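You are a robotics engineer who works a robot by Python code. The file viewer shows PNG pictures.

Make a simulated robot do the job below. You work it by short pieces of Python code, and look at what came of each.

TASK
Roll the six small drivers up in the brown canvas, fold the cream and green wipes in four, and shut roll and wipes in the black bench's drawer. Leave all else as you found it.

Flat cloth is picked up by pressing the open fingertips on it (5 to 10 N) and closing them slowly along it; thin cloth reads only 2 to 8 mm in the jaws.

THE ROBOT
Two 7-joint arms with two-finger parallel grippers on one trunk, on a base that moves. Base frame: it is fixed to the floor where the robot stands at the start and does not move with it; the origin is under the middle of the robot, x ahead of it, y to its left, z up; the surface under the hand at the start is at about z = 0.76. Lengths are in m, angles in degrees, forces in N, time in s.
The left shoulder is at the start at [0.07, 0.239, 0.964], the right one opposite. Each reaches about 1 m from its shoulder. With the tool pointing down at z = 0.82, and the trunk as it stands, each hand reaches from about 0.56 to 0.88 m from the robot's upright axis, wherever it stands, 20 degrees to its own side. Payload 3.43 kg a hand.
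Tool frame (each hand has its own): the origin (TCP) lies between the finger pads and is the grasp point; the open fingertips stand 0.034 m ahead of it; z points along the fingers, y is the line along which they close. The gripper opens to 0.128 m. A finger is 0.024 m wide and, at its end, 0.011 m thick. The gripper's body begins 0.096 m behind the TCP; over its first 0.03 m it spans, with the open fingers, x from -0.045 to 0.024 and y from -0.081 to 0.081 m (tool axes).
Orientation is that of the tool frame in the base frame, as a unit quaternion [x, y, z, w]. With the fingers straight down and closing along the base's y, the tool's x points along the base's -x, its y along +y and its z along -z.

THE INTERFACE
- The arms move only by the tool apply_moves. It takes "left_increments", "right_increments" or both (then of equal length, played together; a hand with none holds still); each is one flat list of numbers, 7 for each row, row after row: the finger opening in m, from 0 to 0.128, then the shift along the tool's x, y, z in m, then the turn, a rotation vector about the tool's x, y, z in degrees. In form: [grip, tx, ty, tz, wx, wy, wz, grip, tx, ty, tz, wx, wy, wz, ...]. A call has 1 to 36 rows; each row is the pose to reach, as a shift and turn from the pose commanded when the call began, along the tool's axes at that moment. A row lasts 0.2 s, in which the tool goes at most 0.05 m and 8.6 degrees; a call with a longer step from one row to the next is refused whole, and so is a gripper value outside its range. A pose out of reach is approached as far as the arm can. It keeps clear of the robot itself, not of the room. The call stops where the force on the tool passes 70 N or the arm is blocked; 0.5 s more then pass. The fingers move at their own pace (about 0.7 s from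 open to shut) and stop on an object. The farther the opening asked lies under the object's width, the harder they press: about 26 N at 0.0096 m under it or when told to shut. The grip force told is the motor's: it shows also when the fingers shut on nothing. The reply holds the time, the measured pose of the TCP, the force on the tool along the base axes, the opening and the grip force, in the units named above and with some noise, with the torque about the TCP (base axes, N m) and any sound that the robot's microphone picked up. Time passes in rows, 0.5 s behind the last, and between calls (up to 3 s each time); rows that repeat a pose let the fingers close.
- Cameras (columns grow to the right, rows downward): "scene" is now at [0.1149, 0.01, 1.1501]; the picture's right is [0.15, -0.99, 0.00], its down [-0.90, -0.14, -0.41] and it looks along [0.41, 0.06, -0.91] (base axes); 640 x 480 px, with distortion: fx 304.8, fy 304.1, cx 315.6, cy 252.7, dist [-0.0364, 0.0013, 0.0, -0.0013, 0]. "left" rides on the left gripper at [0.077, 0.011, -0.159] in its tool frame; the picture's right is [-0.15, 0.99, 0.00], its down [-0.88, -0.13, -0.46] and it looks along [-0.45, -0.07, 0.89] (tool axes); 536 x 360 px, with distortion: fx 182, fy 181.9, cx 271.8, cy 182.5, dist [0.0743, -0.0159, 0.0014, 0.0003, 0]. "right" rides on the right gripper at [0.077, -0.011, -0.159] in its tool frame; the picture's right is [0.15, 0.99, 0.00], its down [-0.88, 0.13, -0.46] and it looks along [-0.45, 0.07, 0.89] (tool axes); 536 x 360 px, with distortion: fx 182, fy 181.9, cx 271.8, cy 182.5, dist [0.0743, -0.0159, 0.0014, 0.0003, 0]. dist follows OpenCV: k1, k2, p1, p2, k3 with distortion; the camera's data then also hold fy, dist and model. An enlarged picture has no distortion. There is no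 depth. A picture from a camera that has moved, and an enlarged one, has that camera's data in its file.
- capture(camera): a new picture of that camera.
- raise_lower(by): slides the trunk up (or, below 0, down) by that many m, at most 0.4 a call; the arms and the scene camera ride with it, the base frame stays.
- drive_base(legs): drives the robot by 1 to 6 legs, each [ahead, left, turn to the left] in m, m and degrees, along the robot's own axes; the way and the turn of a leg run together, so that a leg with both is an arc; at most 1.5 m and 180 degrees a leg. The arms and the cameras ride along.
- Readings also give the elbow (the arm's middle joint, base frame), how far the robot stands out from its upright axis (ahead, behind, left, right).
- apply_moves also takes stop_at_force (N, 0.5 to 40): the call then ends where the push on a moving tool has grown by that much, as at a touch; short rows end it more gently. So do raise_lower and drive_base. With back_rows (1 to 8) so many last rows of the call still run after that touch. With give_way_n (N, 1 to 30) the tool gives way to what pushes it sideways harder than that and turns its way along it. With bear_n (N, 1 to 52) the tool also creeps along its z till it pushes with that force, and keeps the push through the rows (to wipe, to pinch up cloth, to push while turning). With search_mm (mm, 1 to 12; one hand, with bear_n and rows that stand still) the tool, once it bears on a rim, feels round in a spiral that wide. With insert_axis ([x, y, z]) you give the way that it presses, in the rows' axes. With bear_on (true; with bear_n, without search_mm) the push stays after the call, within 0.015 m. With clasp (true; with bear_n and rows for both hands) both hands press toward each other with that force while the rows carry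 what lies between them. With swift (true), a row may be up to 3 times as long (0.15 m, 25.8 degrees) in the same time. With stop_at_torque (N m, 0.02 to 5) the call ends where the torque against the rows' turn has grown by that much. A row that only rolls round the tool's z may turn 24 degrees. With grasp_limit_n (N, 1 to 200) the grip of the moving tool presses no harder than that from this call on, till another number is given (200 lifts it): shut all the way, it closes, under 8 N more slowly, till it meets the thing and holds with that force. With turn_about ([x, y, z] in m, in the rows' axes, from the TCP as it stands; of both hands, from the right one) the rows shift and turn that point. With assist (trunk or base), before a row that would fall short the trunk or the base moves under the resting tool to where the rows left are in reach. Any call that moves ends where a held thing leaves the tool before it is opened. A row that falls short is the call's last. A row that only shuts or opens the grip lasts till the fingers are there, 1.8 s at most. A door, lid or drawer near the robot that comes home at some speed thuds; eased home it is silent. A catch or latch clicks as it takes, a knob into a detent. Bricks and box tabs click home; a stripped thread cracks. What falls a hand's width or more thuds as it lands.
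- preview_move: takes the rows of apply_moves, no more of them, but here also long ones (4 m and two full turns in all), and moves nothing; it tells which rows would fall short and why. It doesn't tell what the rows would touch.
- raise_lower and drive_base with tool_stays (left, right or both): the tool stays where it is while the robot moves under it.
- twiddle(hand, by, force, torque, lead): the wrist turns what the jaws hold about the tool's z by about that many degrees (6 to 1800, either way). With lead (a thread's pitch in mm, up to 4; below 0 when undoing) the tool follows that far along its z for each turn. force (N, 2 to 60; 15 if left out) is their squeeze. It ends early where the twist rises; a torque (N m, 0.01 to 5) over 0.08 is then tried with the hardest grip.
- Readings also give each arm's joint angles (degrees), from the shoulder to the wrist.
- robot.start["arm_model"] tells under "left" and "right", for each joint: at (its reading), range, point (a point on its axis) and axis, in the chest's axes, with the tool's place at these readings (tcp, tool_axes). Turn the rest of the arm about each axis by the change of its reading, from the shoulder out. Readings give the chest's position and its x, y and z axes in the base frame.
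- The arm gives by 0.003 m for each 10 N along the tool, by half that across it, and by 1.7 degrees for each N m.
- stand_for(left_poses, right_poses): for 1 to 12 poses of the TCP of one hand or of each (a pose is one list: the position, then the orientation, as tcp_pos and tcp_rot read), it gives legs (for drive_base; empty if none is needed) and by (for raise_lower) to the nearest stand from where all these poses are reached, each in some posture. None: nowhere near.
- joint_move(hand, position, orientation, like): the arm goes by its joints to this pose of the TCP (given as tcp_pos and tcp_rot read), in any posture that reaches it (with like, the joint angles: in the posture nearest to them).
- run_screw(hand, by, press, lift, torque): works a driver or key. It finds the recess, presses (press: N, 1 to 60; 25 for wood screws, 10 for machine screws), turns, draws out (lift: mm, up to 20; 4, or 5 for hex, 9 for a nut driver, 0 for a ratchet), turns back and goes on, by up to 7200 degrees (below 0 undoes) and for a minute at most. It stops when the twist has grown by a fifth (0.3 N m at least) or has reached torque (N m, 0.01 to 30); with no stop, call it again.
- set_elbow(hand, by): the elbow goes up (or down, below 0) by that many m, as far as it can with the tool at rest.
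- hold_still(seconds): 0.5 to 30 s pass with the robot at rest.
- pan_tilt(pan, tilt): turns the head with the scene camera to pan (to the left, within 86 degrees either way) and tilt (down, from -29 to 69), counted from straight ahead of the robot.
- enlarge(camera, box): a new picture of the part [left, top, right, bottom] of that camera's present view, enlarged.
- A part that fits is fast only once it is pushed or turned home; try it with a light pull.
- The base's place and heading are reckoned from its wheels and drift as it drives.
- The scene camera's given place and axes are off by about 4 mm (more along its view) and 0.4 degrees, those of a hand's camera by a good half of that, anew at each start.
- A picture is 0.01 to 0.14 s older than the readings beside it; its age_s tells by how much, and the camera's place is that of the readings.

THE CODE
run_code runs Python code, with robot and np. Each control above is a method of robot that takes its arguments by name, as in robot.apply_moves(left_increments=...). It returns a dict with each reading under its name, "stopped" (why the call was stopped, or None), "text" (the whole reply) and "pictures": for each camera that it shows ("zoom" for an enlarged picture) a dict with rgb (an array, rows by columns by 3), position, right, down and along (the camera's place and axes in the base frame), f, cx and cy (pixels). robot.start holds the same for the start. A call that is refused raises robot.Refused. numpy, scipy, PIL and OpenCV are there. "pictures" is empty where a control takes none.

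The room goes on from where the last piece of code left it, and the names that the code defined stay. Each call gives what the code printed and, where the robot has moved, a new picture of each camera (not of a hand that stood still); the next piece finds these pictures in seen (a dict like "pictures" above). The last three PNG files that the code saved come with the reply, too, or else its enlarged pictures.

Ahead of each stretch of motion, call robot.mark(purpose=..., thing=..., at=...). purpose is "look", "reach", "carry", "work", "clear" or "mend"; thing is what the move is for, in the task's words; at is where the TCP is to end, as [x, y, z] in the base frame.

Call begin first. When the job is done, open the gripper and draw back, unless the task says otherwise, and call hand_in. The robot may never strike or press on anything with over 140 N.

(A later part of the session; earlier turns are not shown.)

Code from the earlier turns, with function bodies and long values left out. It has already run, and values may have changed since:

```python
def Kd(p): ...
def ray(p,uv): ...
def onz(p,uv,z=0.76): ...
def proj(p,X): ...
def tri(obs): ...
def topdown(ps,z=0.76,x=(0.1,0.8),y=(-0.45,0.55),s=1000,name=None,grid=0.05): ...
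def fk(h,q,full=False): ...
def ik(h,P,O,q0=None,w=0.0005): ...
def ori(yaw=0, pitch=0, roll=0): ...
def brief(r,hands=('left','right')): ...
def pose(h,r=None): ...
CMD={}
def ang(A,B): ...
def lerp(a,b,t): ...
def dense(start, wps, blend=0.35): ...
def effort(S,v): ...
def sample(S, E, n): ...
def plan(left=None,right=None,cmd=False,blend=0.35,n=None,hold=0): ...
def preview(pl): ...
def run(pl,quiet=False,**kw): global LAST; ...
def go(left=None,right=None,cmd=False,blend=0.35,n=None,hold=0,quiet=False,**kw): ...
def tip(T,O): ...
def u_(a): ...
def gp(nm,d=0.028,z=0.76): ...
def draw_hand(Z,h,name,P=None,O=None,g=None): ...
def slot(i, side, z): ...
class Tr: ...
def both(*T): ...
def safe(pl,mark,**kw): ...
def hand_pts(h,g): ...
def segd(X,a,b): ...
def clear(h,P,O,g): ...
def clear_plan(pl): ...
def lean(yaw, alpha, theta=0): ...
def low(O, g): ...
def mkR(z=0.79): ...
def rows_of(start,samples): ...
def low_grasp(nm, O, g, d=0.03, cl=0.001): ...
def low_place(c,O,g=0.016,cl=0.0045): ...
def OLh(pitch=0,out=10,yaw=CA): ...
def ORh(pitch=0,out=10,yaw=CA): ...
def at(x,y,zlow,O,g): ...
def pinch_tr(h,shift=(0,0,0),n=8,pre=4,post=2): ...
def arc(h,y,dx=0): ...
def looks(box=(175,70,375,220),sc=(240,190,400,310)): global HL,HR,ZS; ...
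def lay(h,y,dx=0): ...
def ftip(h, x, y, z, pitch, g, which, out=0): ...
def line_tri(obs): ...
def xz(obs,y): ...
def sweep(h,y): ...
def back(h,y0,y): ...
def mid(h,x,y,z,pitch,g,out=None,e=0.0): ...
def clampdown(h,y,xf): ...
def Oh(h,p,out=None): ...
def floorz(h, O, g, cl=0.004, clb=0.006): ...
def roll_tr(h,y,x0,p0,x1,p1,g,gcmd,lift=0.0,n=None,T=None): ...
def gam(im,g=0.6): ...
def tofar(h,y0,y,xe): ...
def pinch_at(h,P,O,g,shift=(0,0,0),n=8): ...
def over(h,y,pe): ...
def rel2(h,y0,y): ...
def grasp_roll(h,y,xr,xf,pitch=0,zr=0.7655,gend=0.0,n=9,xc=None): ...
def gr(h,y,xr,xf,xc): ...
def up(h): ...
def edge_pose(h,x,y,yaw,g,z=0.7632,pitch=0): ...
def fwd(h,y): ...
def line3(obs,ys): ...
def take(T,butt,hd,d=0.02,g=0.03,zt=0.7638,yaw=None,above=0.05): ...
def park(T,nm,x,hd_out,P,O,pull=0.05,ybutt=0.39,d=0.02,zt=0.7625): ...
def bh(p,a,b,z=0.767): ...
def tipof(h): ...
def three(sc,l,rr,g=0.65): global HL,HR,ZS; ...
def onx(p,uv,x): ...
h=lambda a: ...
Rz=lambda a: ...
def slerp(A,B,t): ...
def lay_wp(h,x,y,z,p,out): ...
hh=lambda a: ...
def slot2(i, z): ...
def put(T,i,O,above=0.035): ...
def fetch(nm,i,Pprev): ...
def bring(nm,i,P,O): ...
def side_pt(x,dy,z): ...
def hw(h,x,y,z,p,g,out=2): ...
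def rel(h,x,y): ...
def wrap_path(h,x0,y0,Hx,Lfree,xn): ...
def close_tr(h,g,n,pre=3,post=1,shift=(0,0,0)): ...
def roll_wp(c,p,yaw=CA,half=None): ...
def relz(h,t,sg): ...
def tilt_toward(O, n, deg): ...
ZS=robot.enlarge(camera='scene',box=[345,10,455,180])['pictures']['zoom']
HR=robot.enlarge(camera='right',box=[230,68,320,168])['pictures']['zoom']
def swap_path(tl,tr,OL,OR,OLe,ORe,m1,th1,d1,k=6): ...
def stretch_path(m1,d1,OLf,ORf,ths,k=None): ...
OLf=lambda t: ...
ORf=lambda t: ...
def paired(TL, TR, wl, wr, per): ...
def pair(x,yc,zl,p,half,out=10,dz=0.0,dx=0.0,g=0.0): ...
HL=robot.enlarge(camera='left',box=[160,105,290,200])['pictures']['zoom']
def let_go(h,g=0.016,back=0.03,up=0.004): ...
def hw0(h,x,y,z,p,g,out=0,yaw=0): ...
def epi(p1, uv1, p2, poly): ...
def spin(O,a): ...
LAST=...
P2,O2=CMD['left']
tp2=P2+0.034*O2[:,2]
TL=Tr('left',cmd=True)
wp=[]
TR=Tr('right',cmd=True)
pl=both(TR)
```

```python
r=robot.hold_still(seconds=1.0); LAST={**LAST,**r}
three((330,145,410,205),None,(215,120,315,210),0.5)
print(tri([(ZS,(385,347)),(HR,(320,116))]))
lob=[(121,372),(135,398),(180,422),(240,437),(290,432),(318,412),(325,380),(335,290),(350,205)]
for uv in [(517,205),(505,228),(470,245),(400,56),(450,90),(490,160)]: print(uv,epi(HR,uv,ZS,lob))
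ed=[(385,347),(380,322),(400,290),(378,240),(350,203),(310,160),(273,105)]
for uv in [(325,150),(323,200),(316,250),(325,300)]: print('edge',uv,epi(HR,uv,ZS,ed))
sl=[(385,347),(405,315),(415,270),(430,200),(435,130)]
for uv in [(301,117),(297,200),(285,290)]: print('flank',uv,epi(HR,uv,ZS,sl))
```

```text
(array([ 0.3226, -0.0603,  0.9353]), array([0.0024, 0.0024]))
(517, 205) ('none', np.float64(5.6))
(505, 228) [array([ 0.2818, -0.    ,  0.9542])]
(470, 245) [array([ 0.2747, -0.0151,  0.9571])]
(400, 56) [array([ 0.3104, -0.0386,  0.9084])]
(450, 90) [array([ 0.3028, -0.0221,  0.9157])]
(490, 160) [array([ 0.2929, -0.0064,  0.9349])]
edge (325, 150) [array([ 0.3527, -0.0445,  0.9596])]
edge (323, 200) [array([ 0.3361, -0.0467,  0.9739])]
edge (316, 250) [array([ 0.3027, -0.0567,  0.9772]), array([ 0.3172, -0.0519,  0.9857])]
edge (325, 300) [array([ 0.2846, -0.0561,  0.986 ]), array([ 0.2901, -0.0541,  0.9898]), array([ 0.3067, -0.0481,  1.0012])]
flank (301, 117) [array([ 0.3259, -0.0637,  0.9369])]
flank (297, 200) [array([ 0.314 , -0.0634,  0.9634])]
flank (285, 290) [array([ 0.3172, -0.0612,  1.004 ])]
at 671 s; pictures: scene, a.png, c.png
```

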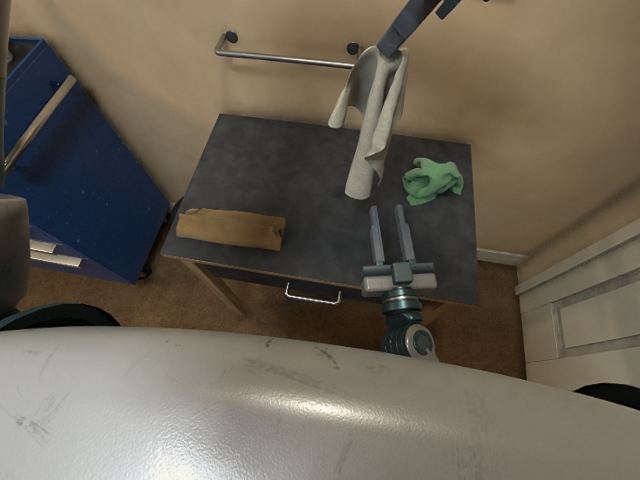

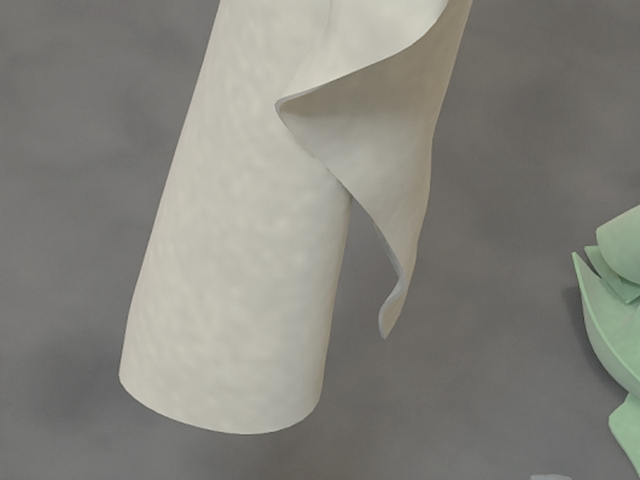

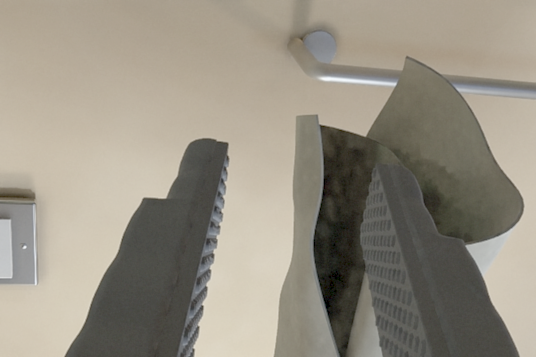

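```python
TR=Tr('right',cmd=True)
TR.to([hw0('right',0.305,-0.0655,0.946,0,0.026,92,-81),hw0('right',0.350,-0.058,0.947,0,0.026,92,-81)+(0.35,)],n=7)
pl=both(TR)
r=safe(pl,('reach','cream wipe, corner','right'))
print(tipof('right'))
three((345,150,405,195),None,(225,120,315,205),0.5)
```

```text
preview 7 rows: every row is in reach
t 672.9 stopped None base [-0.2005, 0.002, 0.3] chest [-0.1972, -0.0009, 1.2837]
  right [0.3145, -0.0626, 0.9437] [-0.054, 0.689, 0.053, 0.72] F [-4.9, 2.9, -0.9] open 0.0267 g 0.0 q [-12.1, 8.5, -33.4, 122.8, 118.6, 29.8, -123.4] elb [-0.193, -0.285, 0.862]
   err right [-1.9  0.7 -2.1] 0.7
    ["right joints allow a turn about the tool's z of: [80.0, -70.0]"]
[ 0.3481 -0.0575  0.9452]
at 673 s; pictures: scene, right, a.png, c.png
```

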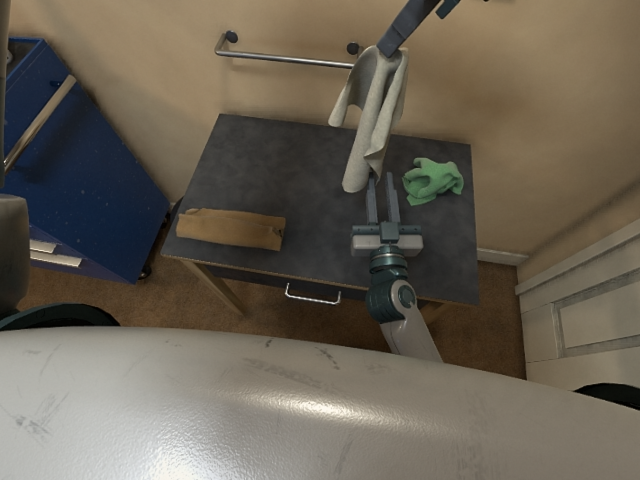

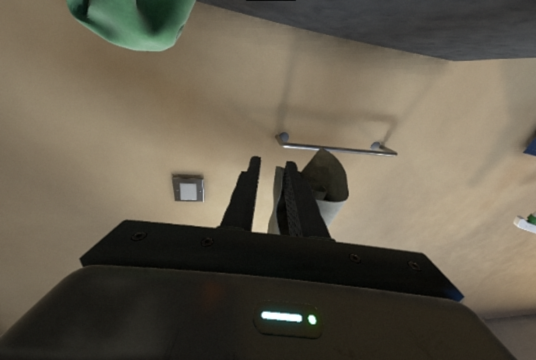

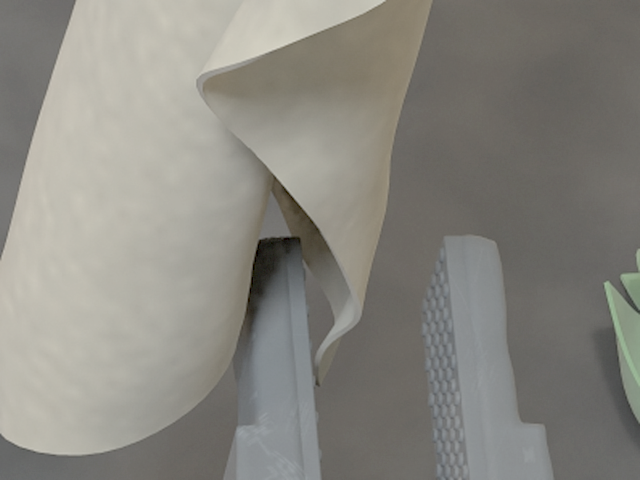

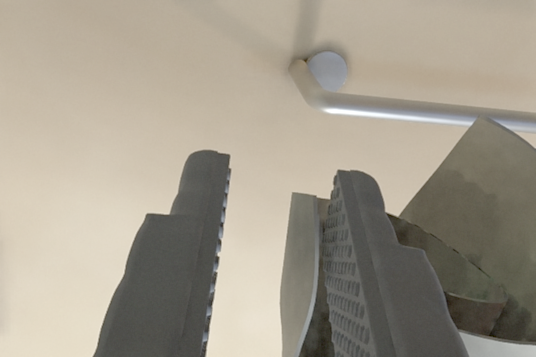

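```python
T=Tr('right',cmd=True); P,O,g=T.st
T.to([(P+np.array([0.002,0.005,0.001]),O,0.0)],n=3).wait(2)
robot.mark(purpose='reach',thing='cream wipe, corner',at=[float(x) for x in P])
r=run(both(T))
three((345,150,405,195),None,(225,120,315,205),0.5)
tl=tipof('left'); tr=tipof('right'); print(tl,tr,np.linalg.norm(tl-tr))
wl,wr=swap_path(tl,tr,CMD['left'][1],CMD['right'][1],OLh(0,65,0),ORh(0,28,0),(0.33,0.02,1.105),np.radians(-45),0.25,k=7)
TL=Tr('left',cmd=True); TR=Tr('right',cmd=True); paired(TL,TR,wl,wr,4)
pl=both(TL,TR); clear_plan(pl); preview(pl)
```

```text
t 674.2 stopped None base [-0.2004, 0.002, 0.3] chest [-0.1972, -0.0008, 1.2837]
  right [0.3168, -0.0575, 0.9449] [-0.053, 0.691, 0.054, 0.719] F [-5.3, 2.1, -1.0] open 0.0022 g 8.1 q [-11.5, 8.1, -34.0, 122.6, 119.0, 30.4, -123.9] elb [-0.189, -0.282, 0.861]
   err right [-1.6  0.8 -1.9] 0.4
    ["right joints allow a turn about the tool's z of: [80.0, -70.0]"]
[ 0.3364 -0.0202  1.2163] [ 0.3504 -0.0524  0.9462] 0.272300328151779
 clear left {'wall': 0.2928, 'rail': 0.2234, 'table': 0.2358}
 clear right {'wall': 0.294, 'rail': 0.2746, 'table': 0.068}
 hand-hand 0.229
preview 24 rows: right hand would fall short: row 13, 14, 15, 16, 17, 18, 19, 20, 21, 22, 23, 24 (row 13: joint 3, 4, 5 at its end (1 is at the shoulder); short by 0.019 m and 5.0 degrees; another posture of the arm reaches the last pose; with assist the robot looks for a place from which the rows are in reach)
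at 675 s; pictures: scene, right, a.png, c.png
```

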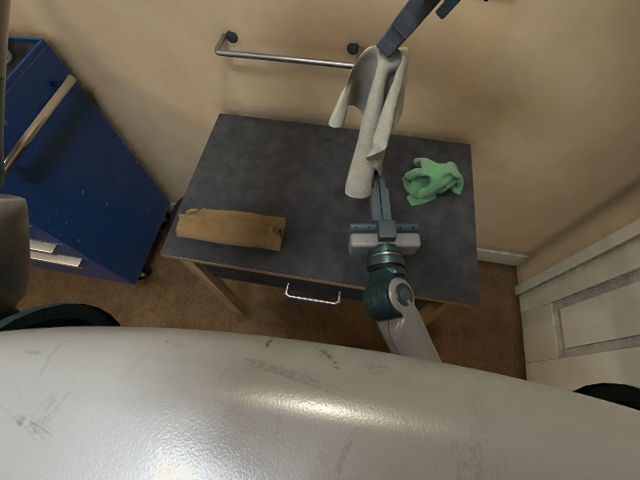

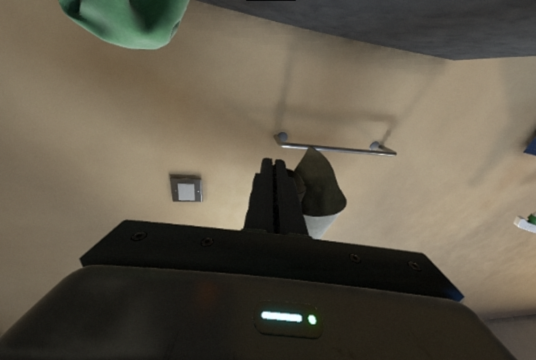

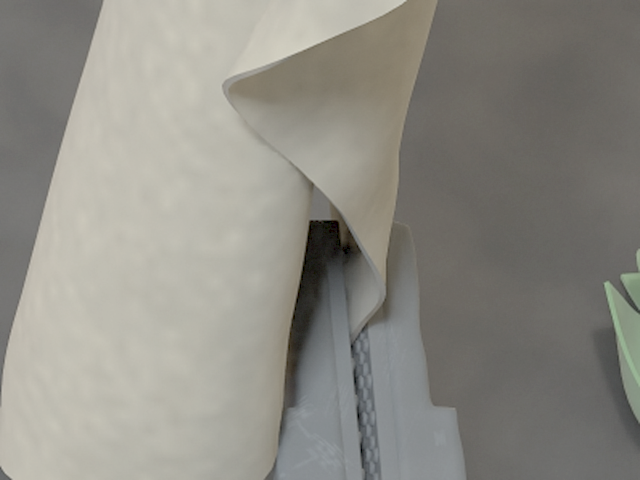

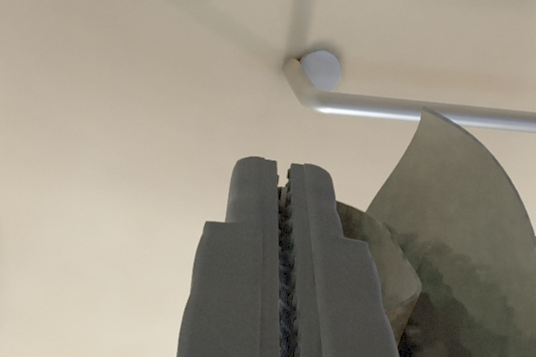

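```python
def sstep(t,a,b): u=np.clip((t-a)/(b-a),0,1); return u*u*(3-2*u)
def lin(t,a,b): return float(np.clip((t-a)/(b-a),0,1))
def gen_path(m1,th1,d1,OLf,ORf,sf,k=9,mf=None):
    tl=tipof('left'); tr=tipof('right'); m0=(tl+tr)/2; d0=np.linalg.norm(tl-tr); th0=np.arctan2(tl[2]-tr[2],tl[1]-tr[1]); dx0=(tl-tr)[0]; wl=[];wr=[]
    for t in np.linspace(0,1,k)[1:]:
        s=sf(t); th=th0+(th1-th0)*s; L=d0+(d1-d0)*min(1,2*t); dx=dx0*(1-t); Lp=np.sqrt(L*L-dx*dx)
        d=0.5*np.array([dx,Lp*np.cos(th),Lp*np.sin(th)]); m=m0+(np.array(m1)-m0)*(mf(t) if mf else t)
        a=OLf(t); b=ORf(t); wl.append((tip(m+d,a),a,0.0)); wr.append((tip(m-d,b),b,0.0))
    return wl,wr
OL0=CMD['left'][1]
OLf=lambda t: slerp(OL0,OLh(0,65,0),t)
ORf=lambda t: ORh(0,92-62*lin(t,0.4,1),-81*(1-lin(t,0,0.5)))
wl,wr=gen_path((0.33,0.02,1.10),np.radians(-45),0.25,OLf,ORf,lambda t: lin(t,0.15,1))
TL=Tr('left',cmd=True); TR=Tr('right',cmd=True); paired(TL,TR,wl,wr,4)
pl=both(TL,TR); clear_plan(pl)
r=safe(pl,('mend','cream wipe','right'))
if r: three((230,20,470,260),None,None,0.6)
```

```text
clear left {'wall': 0.2928, 'rail': 0.2224, 'table': 0.2308}
 clear right {'wall': 0.2838, 'rail': 0.2737, 'table': 0.066}
 hand-hand 0.23
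preview 32 rows: every row is in reach
t 682.8 stopped None base [-0.2005, 0.002, 0.3] chest [-0.1956, 0.0005, 1.2842]
  left [0.3301, 0.1404, 1.0237] [0.596, 0.6, -0.379, 0.376] F [-0.6, -0.8, 0.2] open 0.0022 g 26.1 q [64.6, 59.2, -81.2, 110.3, 132.9, -40.9, -71.0] elb [0.093, 0.592, 1.183]
  right [0.3266, -0.082, 1.2156] [0.684, -0.683, -0.179, -0.184] F [0.5, 0.2, 0.7] open 0.0022 g 7.8 q [90.6, 41.0, -67.6, 115.1, 106.8, -81.2, -13.2] elb [0.214, -0.497, 1.301]
   err left [ 0.1  1.2 -2.3] 0.6
   err right [-3.4  3.4 -2.2] 0.5
    ["left joints allow a turn about the tool's z of: [110.0, -270.0]", "right joints allow a turn about the tool's z of: [190.0, -160.0]"]
at 683 s; pictures: scene, right, left, a.png
```

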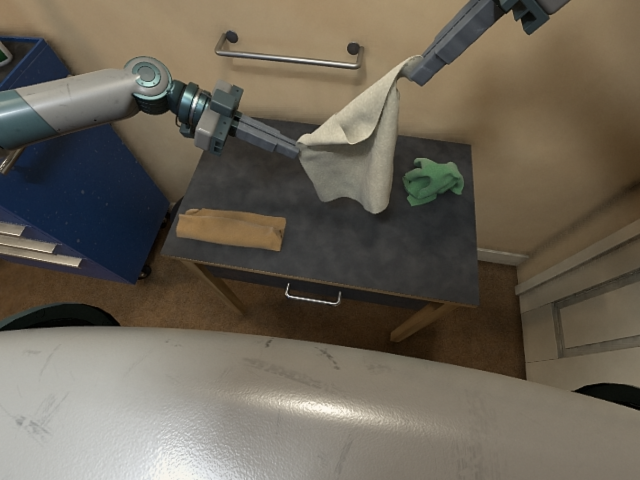

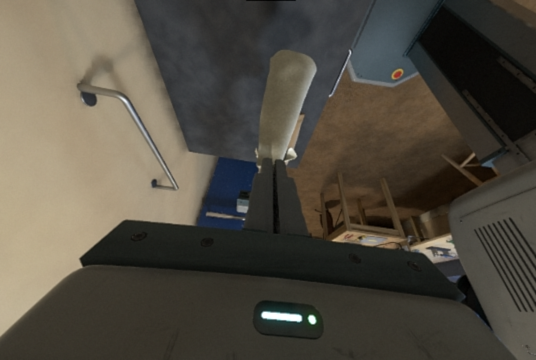

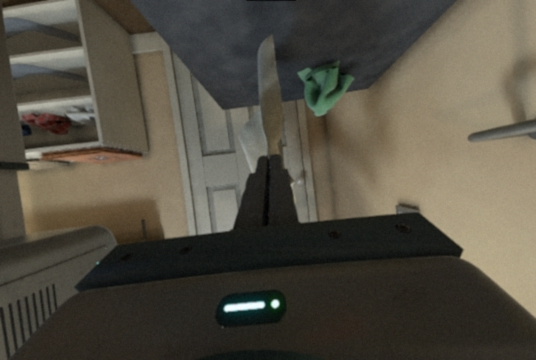

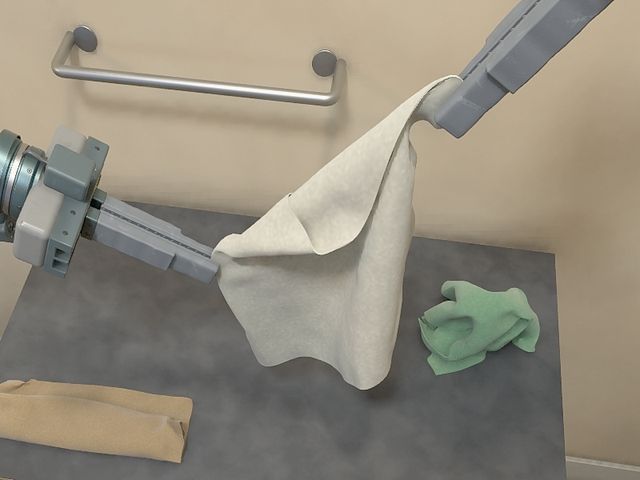

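```python
tl=tipof('left'); 
TL=Tr('left',cmd=True)
TL.to([hw0('left',0.33,0.045,0.965,0,0.0,72,0)],n=5)
TL.to([(TL.cur[0],TL.cur[1],0.04)],n=2).to([hw0('left',0.32,0.10,0.925,0,0.04,80,0)],n=5)
pl=both(TL); clear_plan(pl)
r=safe(pl,('clear','cream wipe','left'))
r=robot.hold_still(seconds=2); LAST={**LAST,**r}
three((320,60,470,240),(190,90,350,240),(190,40,350,200),0.55)
```

```text
clear left {'wall': 0.294, 'rail': 0.218, 'table': 0.0867}
preview 12 rows: every row is in reach
t 689.0 stopped None base [-0.2004, 0.002, 0.3] chest [-0.1959, 0.0003, 1.284]
  left [0.3191, 0.1353, 0.9284] [0.539, 0.547, -0.454, 0.451] F [-0.3, -1.9, 0.3] open 0.0402 g 0.1 q [36.4, 51.8, -61.9, 97.4, 144.3, -47.9, -96.9] elb [0.051, 0.559, 1.062]
   err left [-0.9  1.8 -2.5] 0.8
    ["left joints allow a turn about the tool's z of: [90.0, -280.0]"]
at 692 s; pictures: scene, left, a.png, b.png, c.png
```

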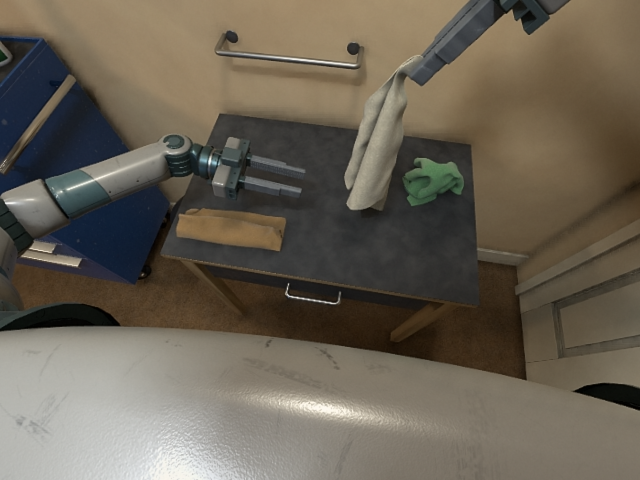

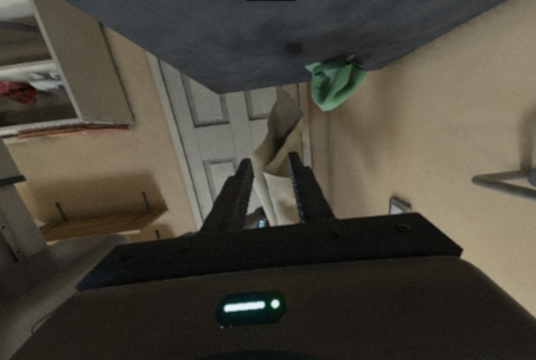

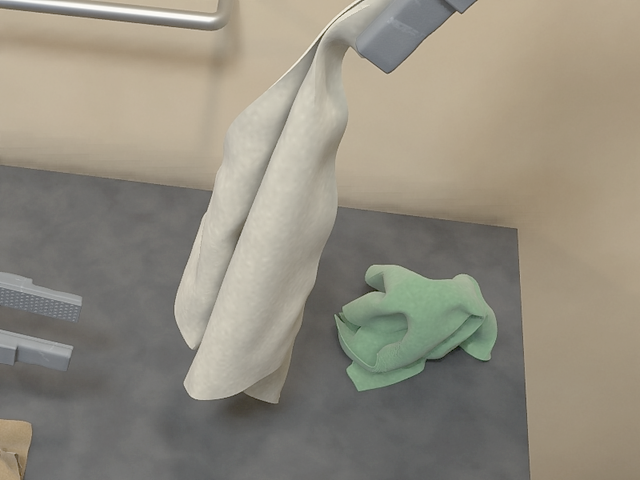

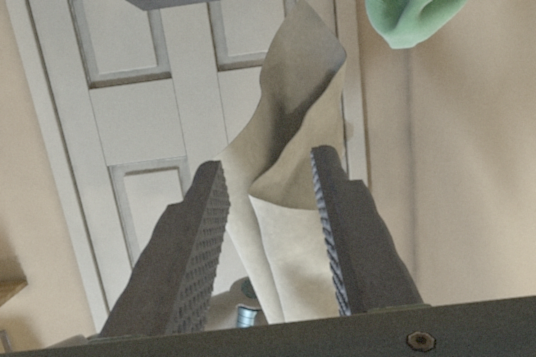

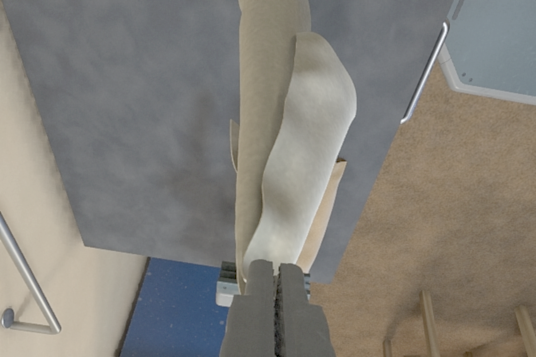

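```python
tr=tipof('right'); print(tr)
def at_dist(p,uv,c,D):
    d=ray(p,[uv])[0]; ts=np.linspace(0.15,0.8,651); X=p['position']+ts[:,None]*d; e=np.abs(np.linalg.norm(X-c,axis=1)-D); m=X[:,2]<c[2]; e[~m]=9; return X[e.argmin()]
for uv in [(231,120),(297,32)]:
    for D in (0.26,0.275,0.29):
        X=at_dist(HR,uv,tr,D); print(uv,D,X.round(3),proj(HL,X[None]).round(0),proj(ZS,X[None]).round(0))
print(tri([(ZS,(193,350)),(HL,(250,193))]), tri([(ZS,(184,382)),(HL,(220,155))]), tri([(ZS,(277,403)),(HL,(303,0))]))
three((335,130,395,215),(240,120,330,220),(235,20,325,150),0.5)
```

```text
[ 0.3267 -0.0652  1.1862]
(231, 120) 0.26 [0.377 0.009 0.942] [[362. 169.]] [[195. 280.]]
(231, 120) 0.275 [0.378 0.017 0.929] [[365. 152.]] [[184. 287.]]
(231, 120) 0.29 [0.38  0.026 0.916] [[368. 132.]] [[173. 295.]]
(297, 32) 0.26 [ 0.328 -0.068  0.926] [[286. 141.]] [[278. 350.]]
(297, 32) 0.275 [ 0.327 -0.062  0.911] [[283. 124.]] [[268. 360.]]
(297, 32) 0.29 [ 0.327 -0.056  0.896] [[280. 106.]] [[258. 369.]]
(array([0.2985, 0.0026, 0.95  ]), array([0.0002, 0.0002])) (array([0.2842, 0.0061, 0.9213]), array([0.0023, 0.0023])) (array([ 0.3531, -0.0875,  0.815 ]), array([0.0034, 0.0034]))
at 692 s; pictures: a.png, b.png, c.png
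```

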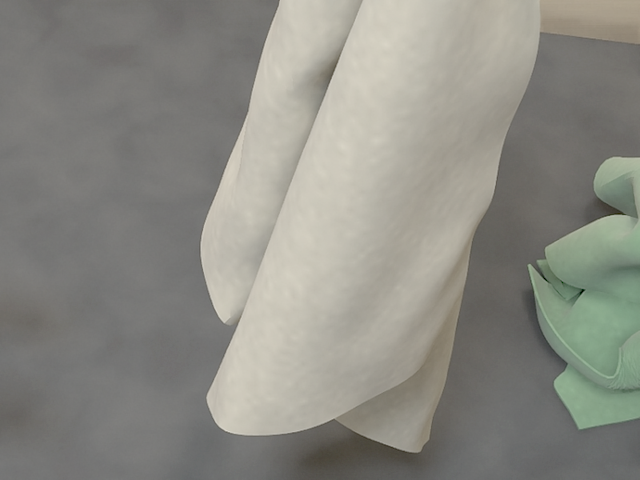

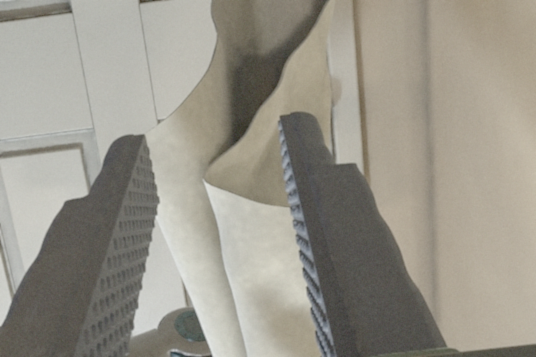

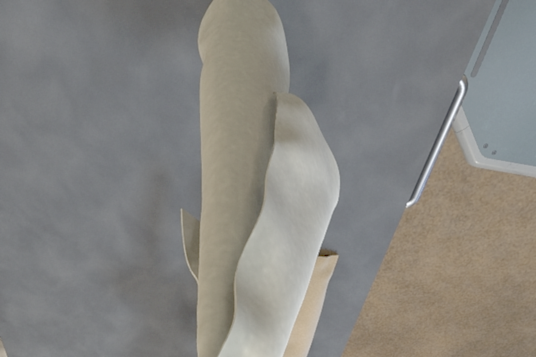

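```python
print(onz(HR,[(182,209),(183,250),(190,270),(198,281)],0.96).round(3))
P1,O1=CMD['right']; tp1=P1+0.034*O1[:,2]
TR=Tr('right',cmd=True); wp=[]
for t in (0.25,0.5,0.75,1.0):
    O=spin(Rz(-125*t)@O1,20*t); wp.append((tip(tp1+t*np.array([0.02,0.12,0.0]),O),O,0.0))
TR.to(wp,n=24)
TL=Tr('left',cmd=True)
TL.to([hw0('left',0.265,0.14,0.945,0,0.04,86,30),hw0('left',0.245,0.06,0.955,0,0.04,90,58)],n=24)
pl=both(TL,TR); clear_plan(pl)
r=safe(pl,('reach','cream wipe, second corner','left'))
if r:
    r=robot.hold_still(seconds=1.5); LAST={**LAST,**r}
    three((250,90,410,250),(200,90,340,230),(190,40,350,200),0.55)
```

```text
[[0.383 0.004 0.96 ]
 [0.381 0.039 0.96 ]
 [0.375 0.057 0.96 ]
 [0.368 0.066 0.96 ]]
 clear left {'wall': 0.3095, 'rail': 0.2338, 'table': 0.08}
 clear right {'wall': 0.2949, 'rail': 0.3172, 'table': 0.4209}
 hand-hand 0.229
preview 24 rows: every row is in reach
t 698.3 stopped None base [-0.2005, 0.002, 0.3] chest [-0.1972, 0.0015, 1.2828]
  left [0.2164, 0.0791, 0.9534] [0.197, 0.683, -0.191, 0.677] F [-1.5, -1.4, 1.8] open 0.0402 g 0.1 q [-10.9, 37.4, -45.4, 135.8, 127.6, 27.1, -113.4] elb [-0.177, 0.481, 0.931]
  right [0.333, 0.0644, 1.2149] [0.447, 0.855, -0.036, 0.26] F [-6.9, 6.1, 0.8] open 0.0022 g 8.2 q [118.4, -0.8, -98.2, 102.1, 94.8, -98.1, 154.1] elb [0.248, -0.2, 1.483]
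   err left [ 0.2  1.1 -1.6] 0.7
   err right [-3.1  3.  -2.9] 0.5
    ["left joints allow a turn about the tool's z of: [80.0, -320.0]", "right joints allow a turn about the tool's z of: [20.0, -320.0]"]
at 700 s; pictures: scene, right, left, a.png, b.png, c.png
```

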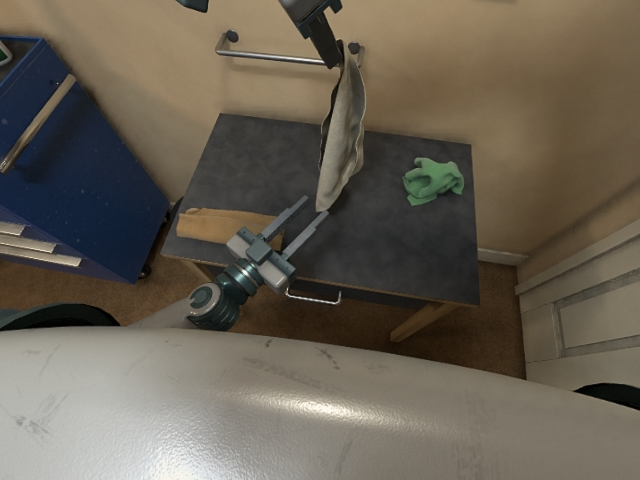

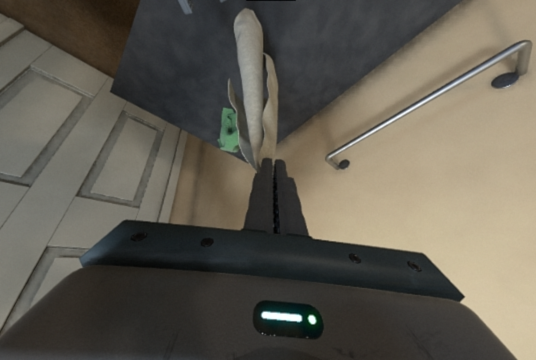

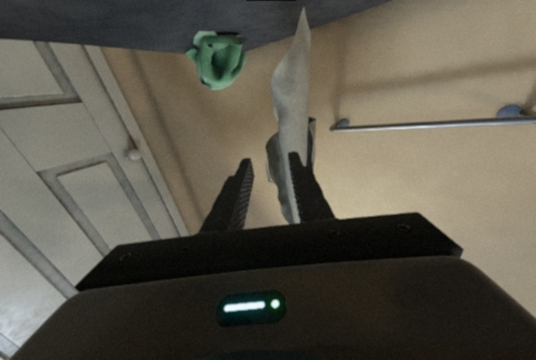

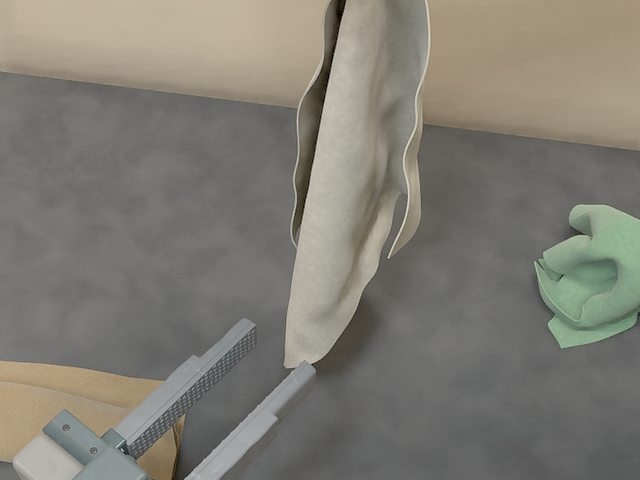

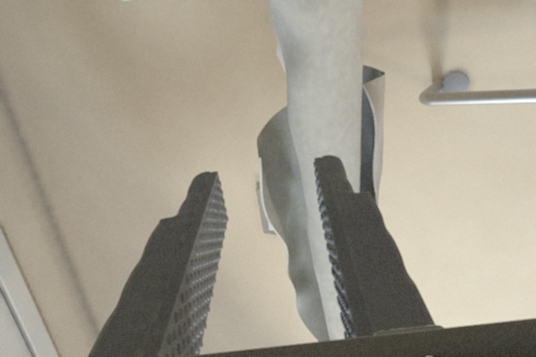

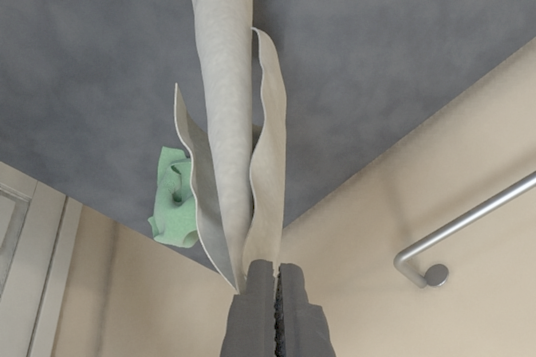

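```python
print(tri([(ZS,(388,258)),(HR,(176,83))]), tri([(ZS,(388,258)),(HL,(259,158))]), tri([(HR,(176,83)),(HL,(259,158))]))
edA=[(388,258),(402,228),(409,195),(404,160),(416,125),(418,90),(429,40)]
for uv in [(175,110),(178,135),(191,155),(195,200)]: print('edge',uv,epi(HR,uv,ZS,edA))
hemA=[(388,258),(402,250),(415,232),(420,215)]
for uv in [(182,98),(190,118),(205,133)]: print('hem',uv,epi(HR,uv,ZS,hemA))
cone=[(395,195),(385,235),(375,275),(360,300),(345,330),(325,355)]
for uv in [(287,100),(288,125),(295,160),(300,200),(278,50)]: print('cone',uv,epi(HL,uv,ZS,cone))
ZS1,HL1,HR1=ZS,HL,HR
three((320,130,380,195),(245,115,325,195),(215,55,285,135),0.5)
```

```text
(array([ 0.3214, -0.0008,  0.9659]), array([0.0033, 0.0033])) (array([ 0.3243, -0.0024,  0.9669]), array([0.0009, 0.0009])) (array([0.3194, 0.002 , 0.9653]), array([0.0002, 0.0002]))
edge (175, 110) [array([ 0.3249, -0.0069,  0.9863])]
edge (178, 135) [array([ 0.33  , -0.0093,  1.0118])]
edge (191, 155) [array([ 0.3395, -0.0051,  1.0325])]
edge (195, 200) [array([ 0.3434, -0.0055,  1.0792])]
hem (182, 98) [array([ 0.3309, -0.0068,  0.962 ])]
hem (190, 118) [array([ 0.3463, -0.0169,  0.9622])]
hem (205, 133) [array([ 0.3659, -0.0213,  0.9594])]
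cone (287, 100) [array([0.3644, 0.0007, 0.9397])]
cone (288, 125) [array([ 0.3627, -0.0002,  0.9564])]
cone (295, 160) [array([ 0.3664, -0.0007,  0.9832])]
cone (300, 200) ('none', np.float64(17.1))
cone (278, 50) [array([0.3577, 0.0033, 0.9068])]
at 701 s; pictures: a.png, b.png, c.png
```

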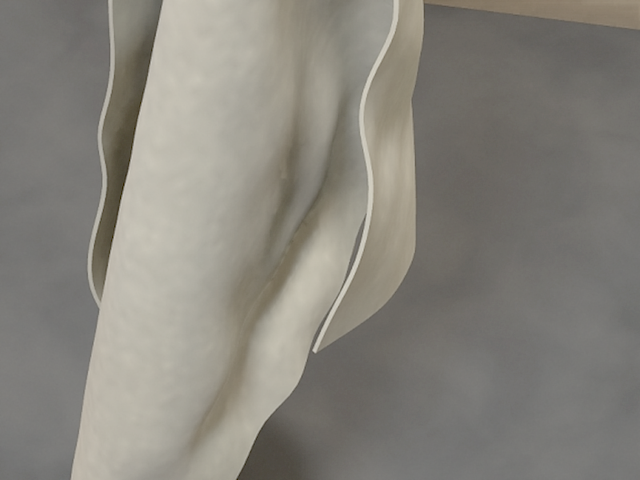

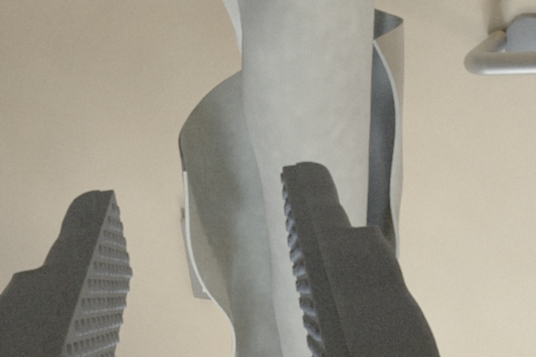

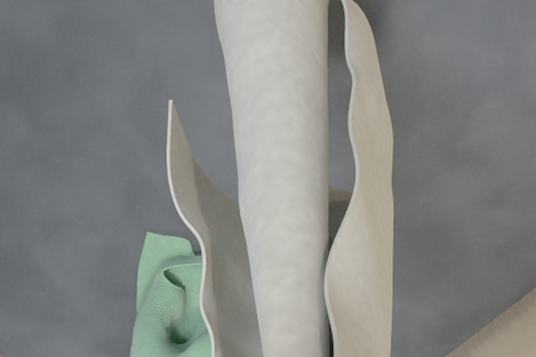

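```python
u=np.array([np.cos(np.radians(-32)),np.sin(np.radians(-32)),0]); C=np.array([0.320,0.0,0.9785]); nrm=np.array([-u[1],u[0],0])
C=C-0.002*nrm
TL=Tr('left',cmd=True)
TL.to([hw0('left',*(C-0.02*u),0,0.022,90,58),hw0('left',*(C+0.027*u),0,0.022,90,58)+(0.35,)],n=8)
pl=both(TL)
r=safe(pl,('reach','cream wipe, second corner','left'))
print(tipof('left'))
three((320,130,380,195),(235,125,315,205),(215,55,285,135),0.5)
```

```text
preview 8 rows: every row is in reach
t 702.6 stopped None base [-0.2004, 0.002, 0.3] chest [-0.1965, 0.001, 1.283]
  left [0.3131, 0.0033, 0.9756] [0.195, 0.683, -0.192, 0.677] F [-1.9, -1.8, 2.0] open 0.0211 g 0.0 q [9.9, 27.9, -54.6, 127.7, 142.1, 36.9, -122.2] elb [-0.046, 0.417, 0.901]
   err left [ 0.1  1.3 -2.9] 0.6
    ["left joints allow a turn about the tool's z of: [110.0, -320.0]"]
[ 0.342  -0.0146  0.9753]
at 703 s; pictures: scene, left, a.png, b.png, c.png
```

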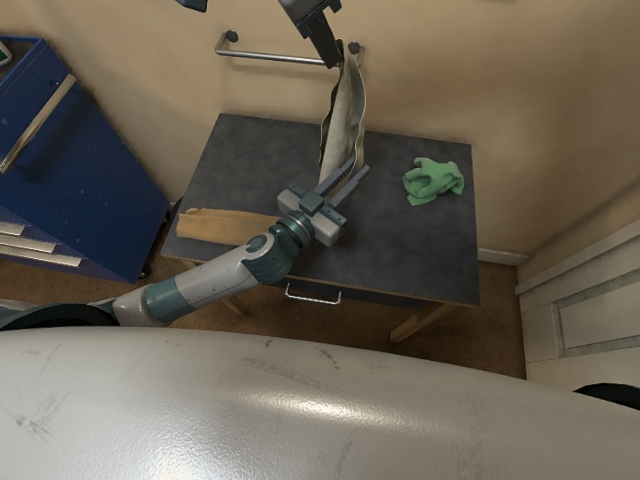

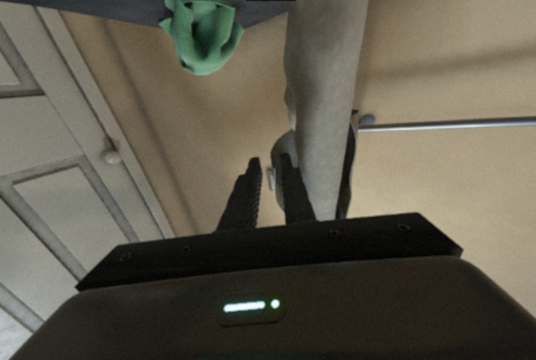

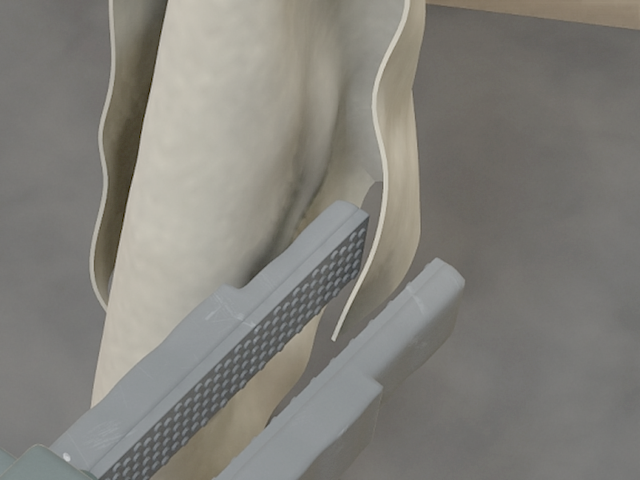

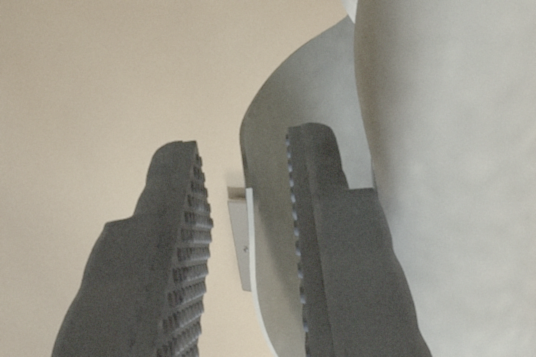

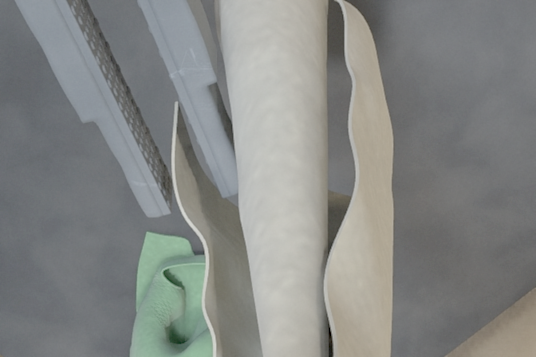

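```python
T=Tr('left',cmd=True); P,O,g=T.st
T.to([(P+0.002*u+np.array([0,0,0.002]),O,0.0)],n=3).wait(2)
robot.mark(purpose='reach',thing='cream wipe, second corner',at=[float(x) for x in P])
r=run(both(T))
three((380,130,520,330),(235,125,315,205),None,0.6)
topdown(ZS,0.76,(0.10,0.70),(-0.42,-0.10),1500,'c.png',0.05);
```

```text
t 704.6 stopped None base [-0.2005, 0.002, 0.3] chest [-0.1966, 0.0011, 1.2827]
  left [0.3151, 0.002, 0.977] [0.194, 0.684, -0.194, 0.676] F [-1.4, -1.3, 2.1] open 0.0019 g 25.5 q [10.4, 27.8, -54.8, 127.7, 142.7, 37.3, -122.3] elb [-0.043, 0.416, 0.902]
   err left [ 0.4  1.  -3.5] 0.7
    ["left joints allow a turn about the tool's z of: [120.0, -320.0]"]
at 705 s; pictures: scene, left, a.png, b.png, c.png
```

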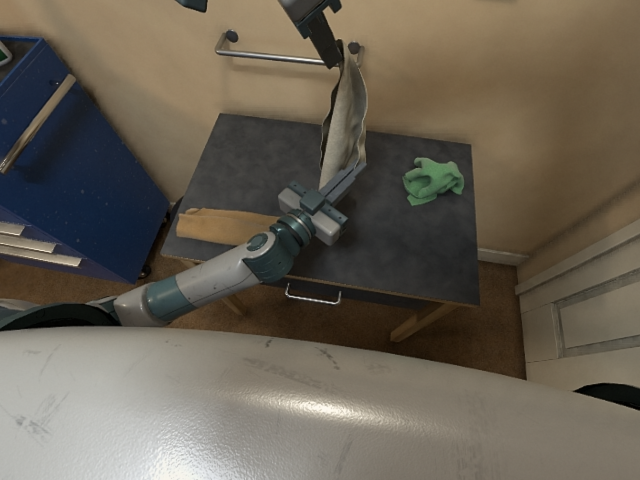

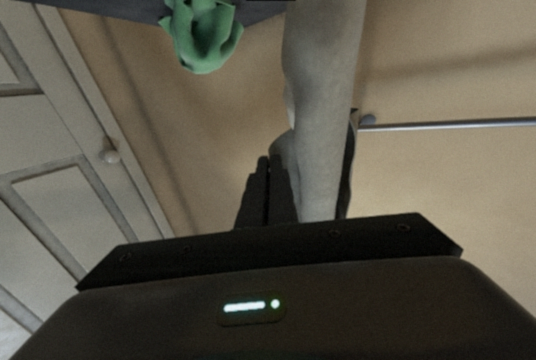

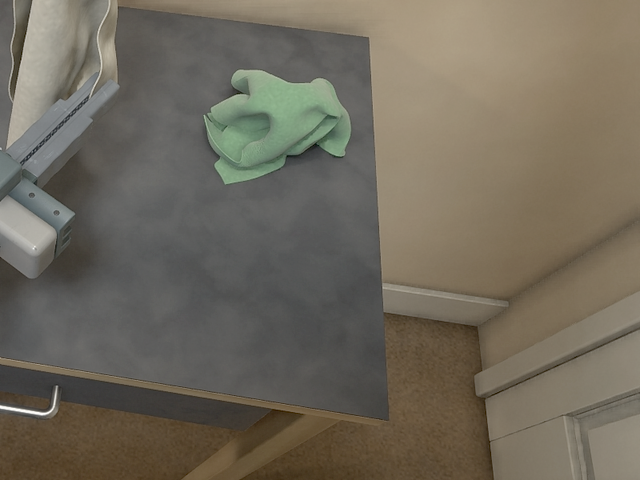

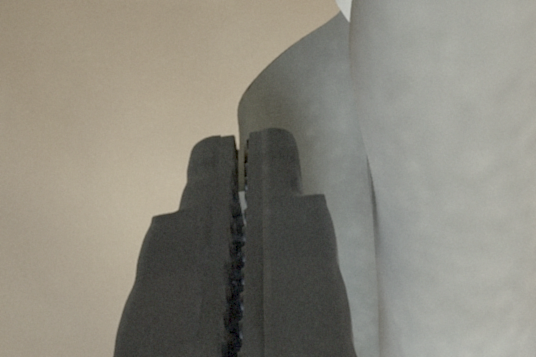

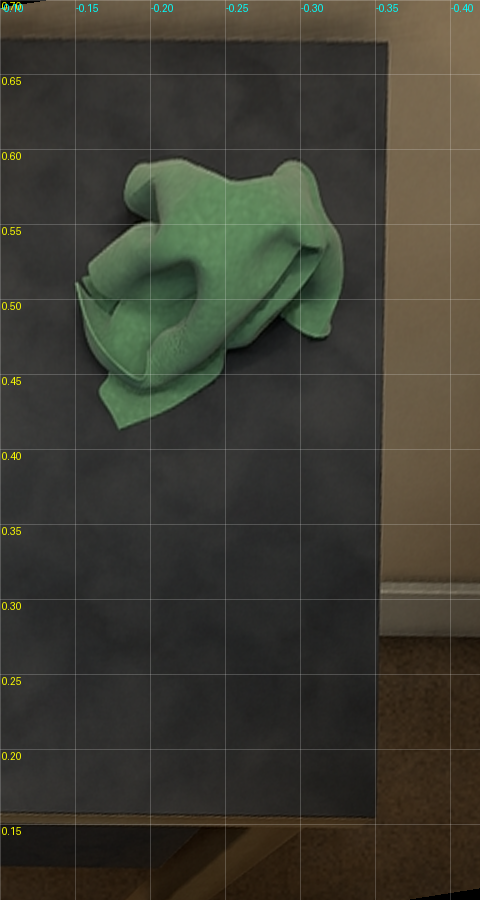

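```python
def ORf(t):
    s=lin(t,0,0.7); return spin(Rz(-125*(1-s))@ORh(0,30-20*lin(t,0.5,1),0),20*(1-s))
OLf=lambda t: OLh(0,90-80*lin(t,0.4,1),58*(1-lin(t,0,0.5)))
def gen_path(m1,th1,d1,OLf,ORf,sf,k=9,mf=None,df=None):
    tl=tipof('left'); tr=tipof('right'); m0=(tl+tr)/2; d0=np.linalg.norm(tl-tr); th0=np.arctan2(tl[2]-tr[2],tl[1]-tr[1]); dx0=(tl-tr)[0]; wl=[];wr=[]
    for t in np.linspace(0,1,k)[1:]:
        s=sf(t); th=th0+(th1-th0)*s; L=d0+(d1-d0)*(df(t) if df else t); dx=dx0*(1-t); Lp=np.sqrt(L*L-dx*dx)
        d=0.5*np.array([dx,Lp*np.cos(th),Lp*np.sin(th)]); m=m0+(np.array(m1)-m0)*(mf(t) if mf else t)
        a=OLf(t); b=ORf(t); wl.append((tip(m+d,a),a,0.0)); wr.append((tip(m-d,b),b,0.0))
    return wl,wr
wl,wr=gen_path((0.27,-0.20,1.10),0.0,0.268,OLf,ORf,lambda t: t,k=9)
TL=Tr('left',cmd=True); TR=Tr('right',cmd=True); paired(TL,TR,wl,wr,4)
pl=both(TL,TR); clear_plan(pl)
r=safe(pl,('work','cream wipe, first fold','right'))
if r: three((330,80,640,330),None,None,0.6)
```

```text
clear left {'wall': 0.317, 'rail': 0.241, 'table': 0.0958}
 clear right {'wall': 0.3242, 'rail': 0.3176, 'table': 0.3379}
 hand-hand 0.183
preview 32 rows: every row is in reach
t 711.5 stopped None base [-0.2005, 0.002, 0.3] chest [-0.1959, -0.0025, 1.2831]
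  left [0.272, -0.0633, 1.1299] [0.704, 0.706, -0.063, 0.054] F [0.6, -2.3, -0.8] open 0.0019 g 26.1 q [127.8, 7.3, -120.5, 112.4, 122.8, -47.7, -5.7] elb [0.217, 0.267, 1.533]
  right [0.2663, -0.3399, 1.1319] [-0.703, 0.706, 0.058, 0.063] F [0.9, 3.6, 2.8] open 0.0022 g 8.2 q [102.9, 70.5, -90.9, 124.6, 104.9, -88.5, -34.7] elb [0.041, -0.632, 1.322]
   err left [ 2.  -3.2 -3.6] 0.9
   err right [-3.7  0.  -1.6] 0.5
    ["left joints allow a turn about the tool's z of: [180.0, -210.0]", "right joints allow a turn about the tool's z of: [210.0, -130.0]"]
at 712 s; pictures: scene, right, left, a.png
```

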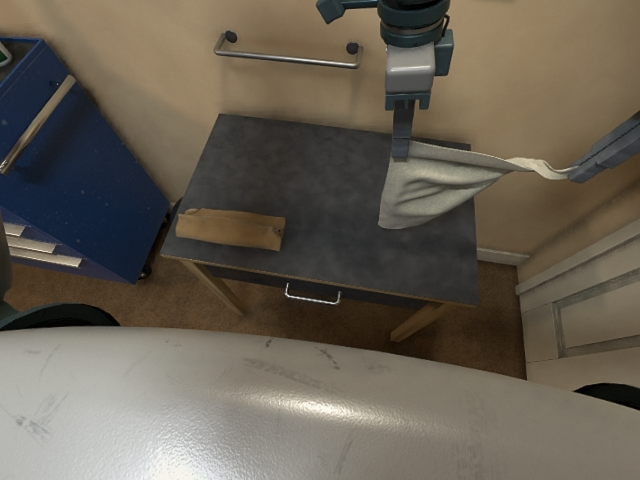

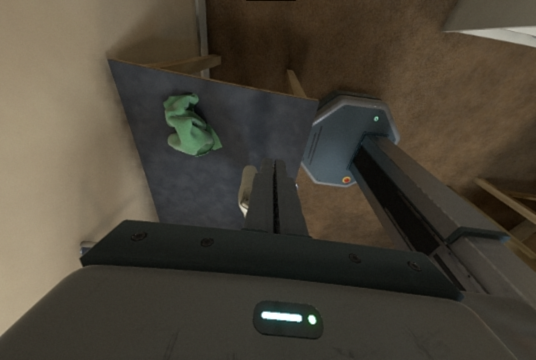

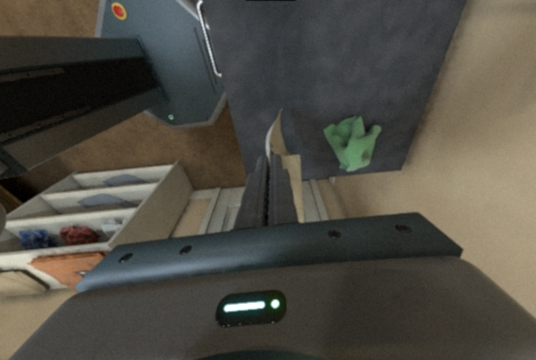

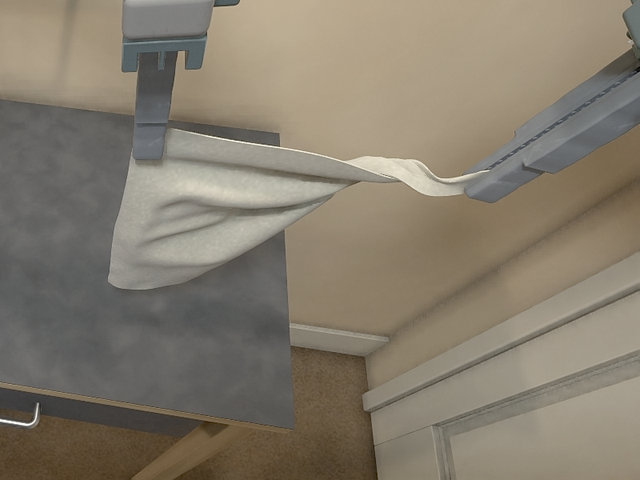

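```python
TL=Tr('left',cmd=True); TR=Tr('right',cmd=True)
wl=[hw0('left',0.31,-0.075,1.16,0,0.0,10,0),hw0('left',0.34,-0.08,1.205,0,0.0,10,10)]
wr=[hw0('right',0.25,-0.27,1.04,0,0.0,40,-5),hw0('right',0.27,-0.16,0.995,0,0.0,72,-15)]
paired(TL,TR,wl,wr,6)
TR.to([(TR.cur[0],TR.cur[1],0.04)],n=2).to([hw0('right',0.25,-0.205,0.96,0,0.04,86,-35)],n=5)
pl=both(TL,TR); clear_plan(pl)
r=safe(pl,('mend','cream wipe','left'))
if r:
    r=robot.hold_still(seconds=2); LAST={**LAST,**r}
    three((330,40,500,240),(190,40,350,200),(190,90,350,240),0.55)
```

```text
clear left {'wall': 0.2821, 'rail': 0.3411, 'table': 0.3412}
 clear right {'wall': 0.3552, 'rail': 0.3601, 'table': 0.0994}
 hand-hand 0.202
preview 19 rows: every row is in reach
t 717.5 stopped None base [-0.2005, 0.002, 0.3] chest [-0.1971, -0.0022, 1.2834]
  left [0.3415, -0.0748, 1.2343] [0.64, 0.764, -0.057, 0.059] F [-0.2, -0.2, 0.0] open 0.0019 g 25.6 q [131.1, 7.2, -116.5, 94.8, 133.7, -62.4, -10.2] elb [0.201, 0.265, 1.555]
  right [0.2275, -0.2313, 0.9608] [-0.339, 0.648, 0.311, 0.606] F [-2.0, 1.0, -0.9] open 0.0402 g 0.1 q [-20.8, 61.3, -16.7, 125.4, 161.1, -17.1, -119.6] elb [-0.176, -0.611, 1.073]
   err left [ 2.5 -0.6 -4.2] 0.9
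   err right [-3.   1.5 -1.6] 0.5
    ["left joints allow a turn about the tool's z of: [180.0, -200.0]", "right joints allow a turn about the tool's z of: [290.0, -100.0]"]
at 720 s; pictures: scene, right, left, a.png, b.png, c.png
```

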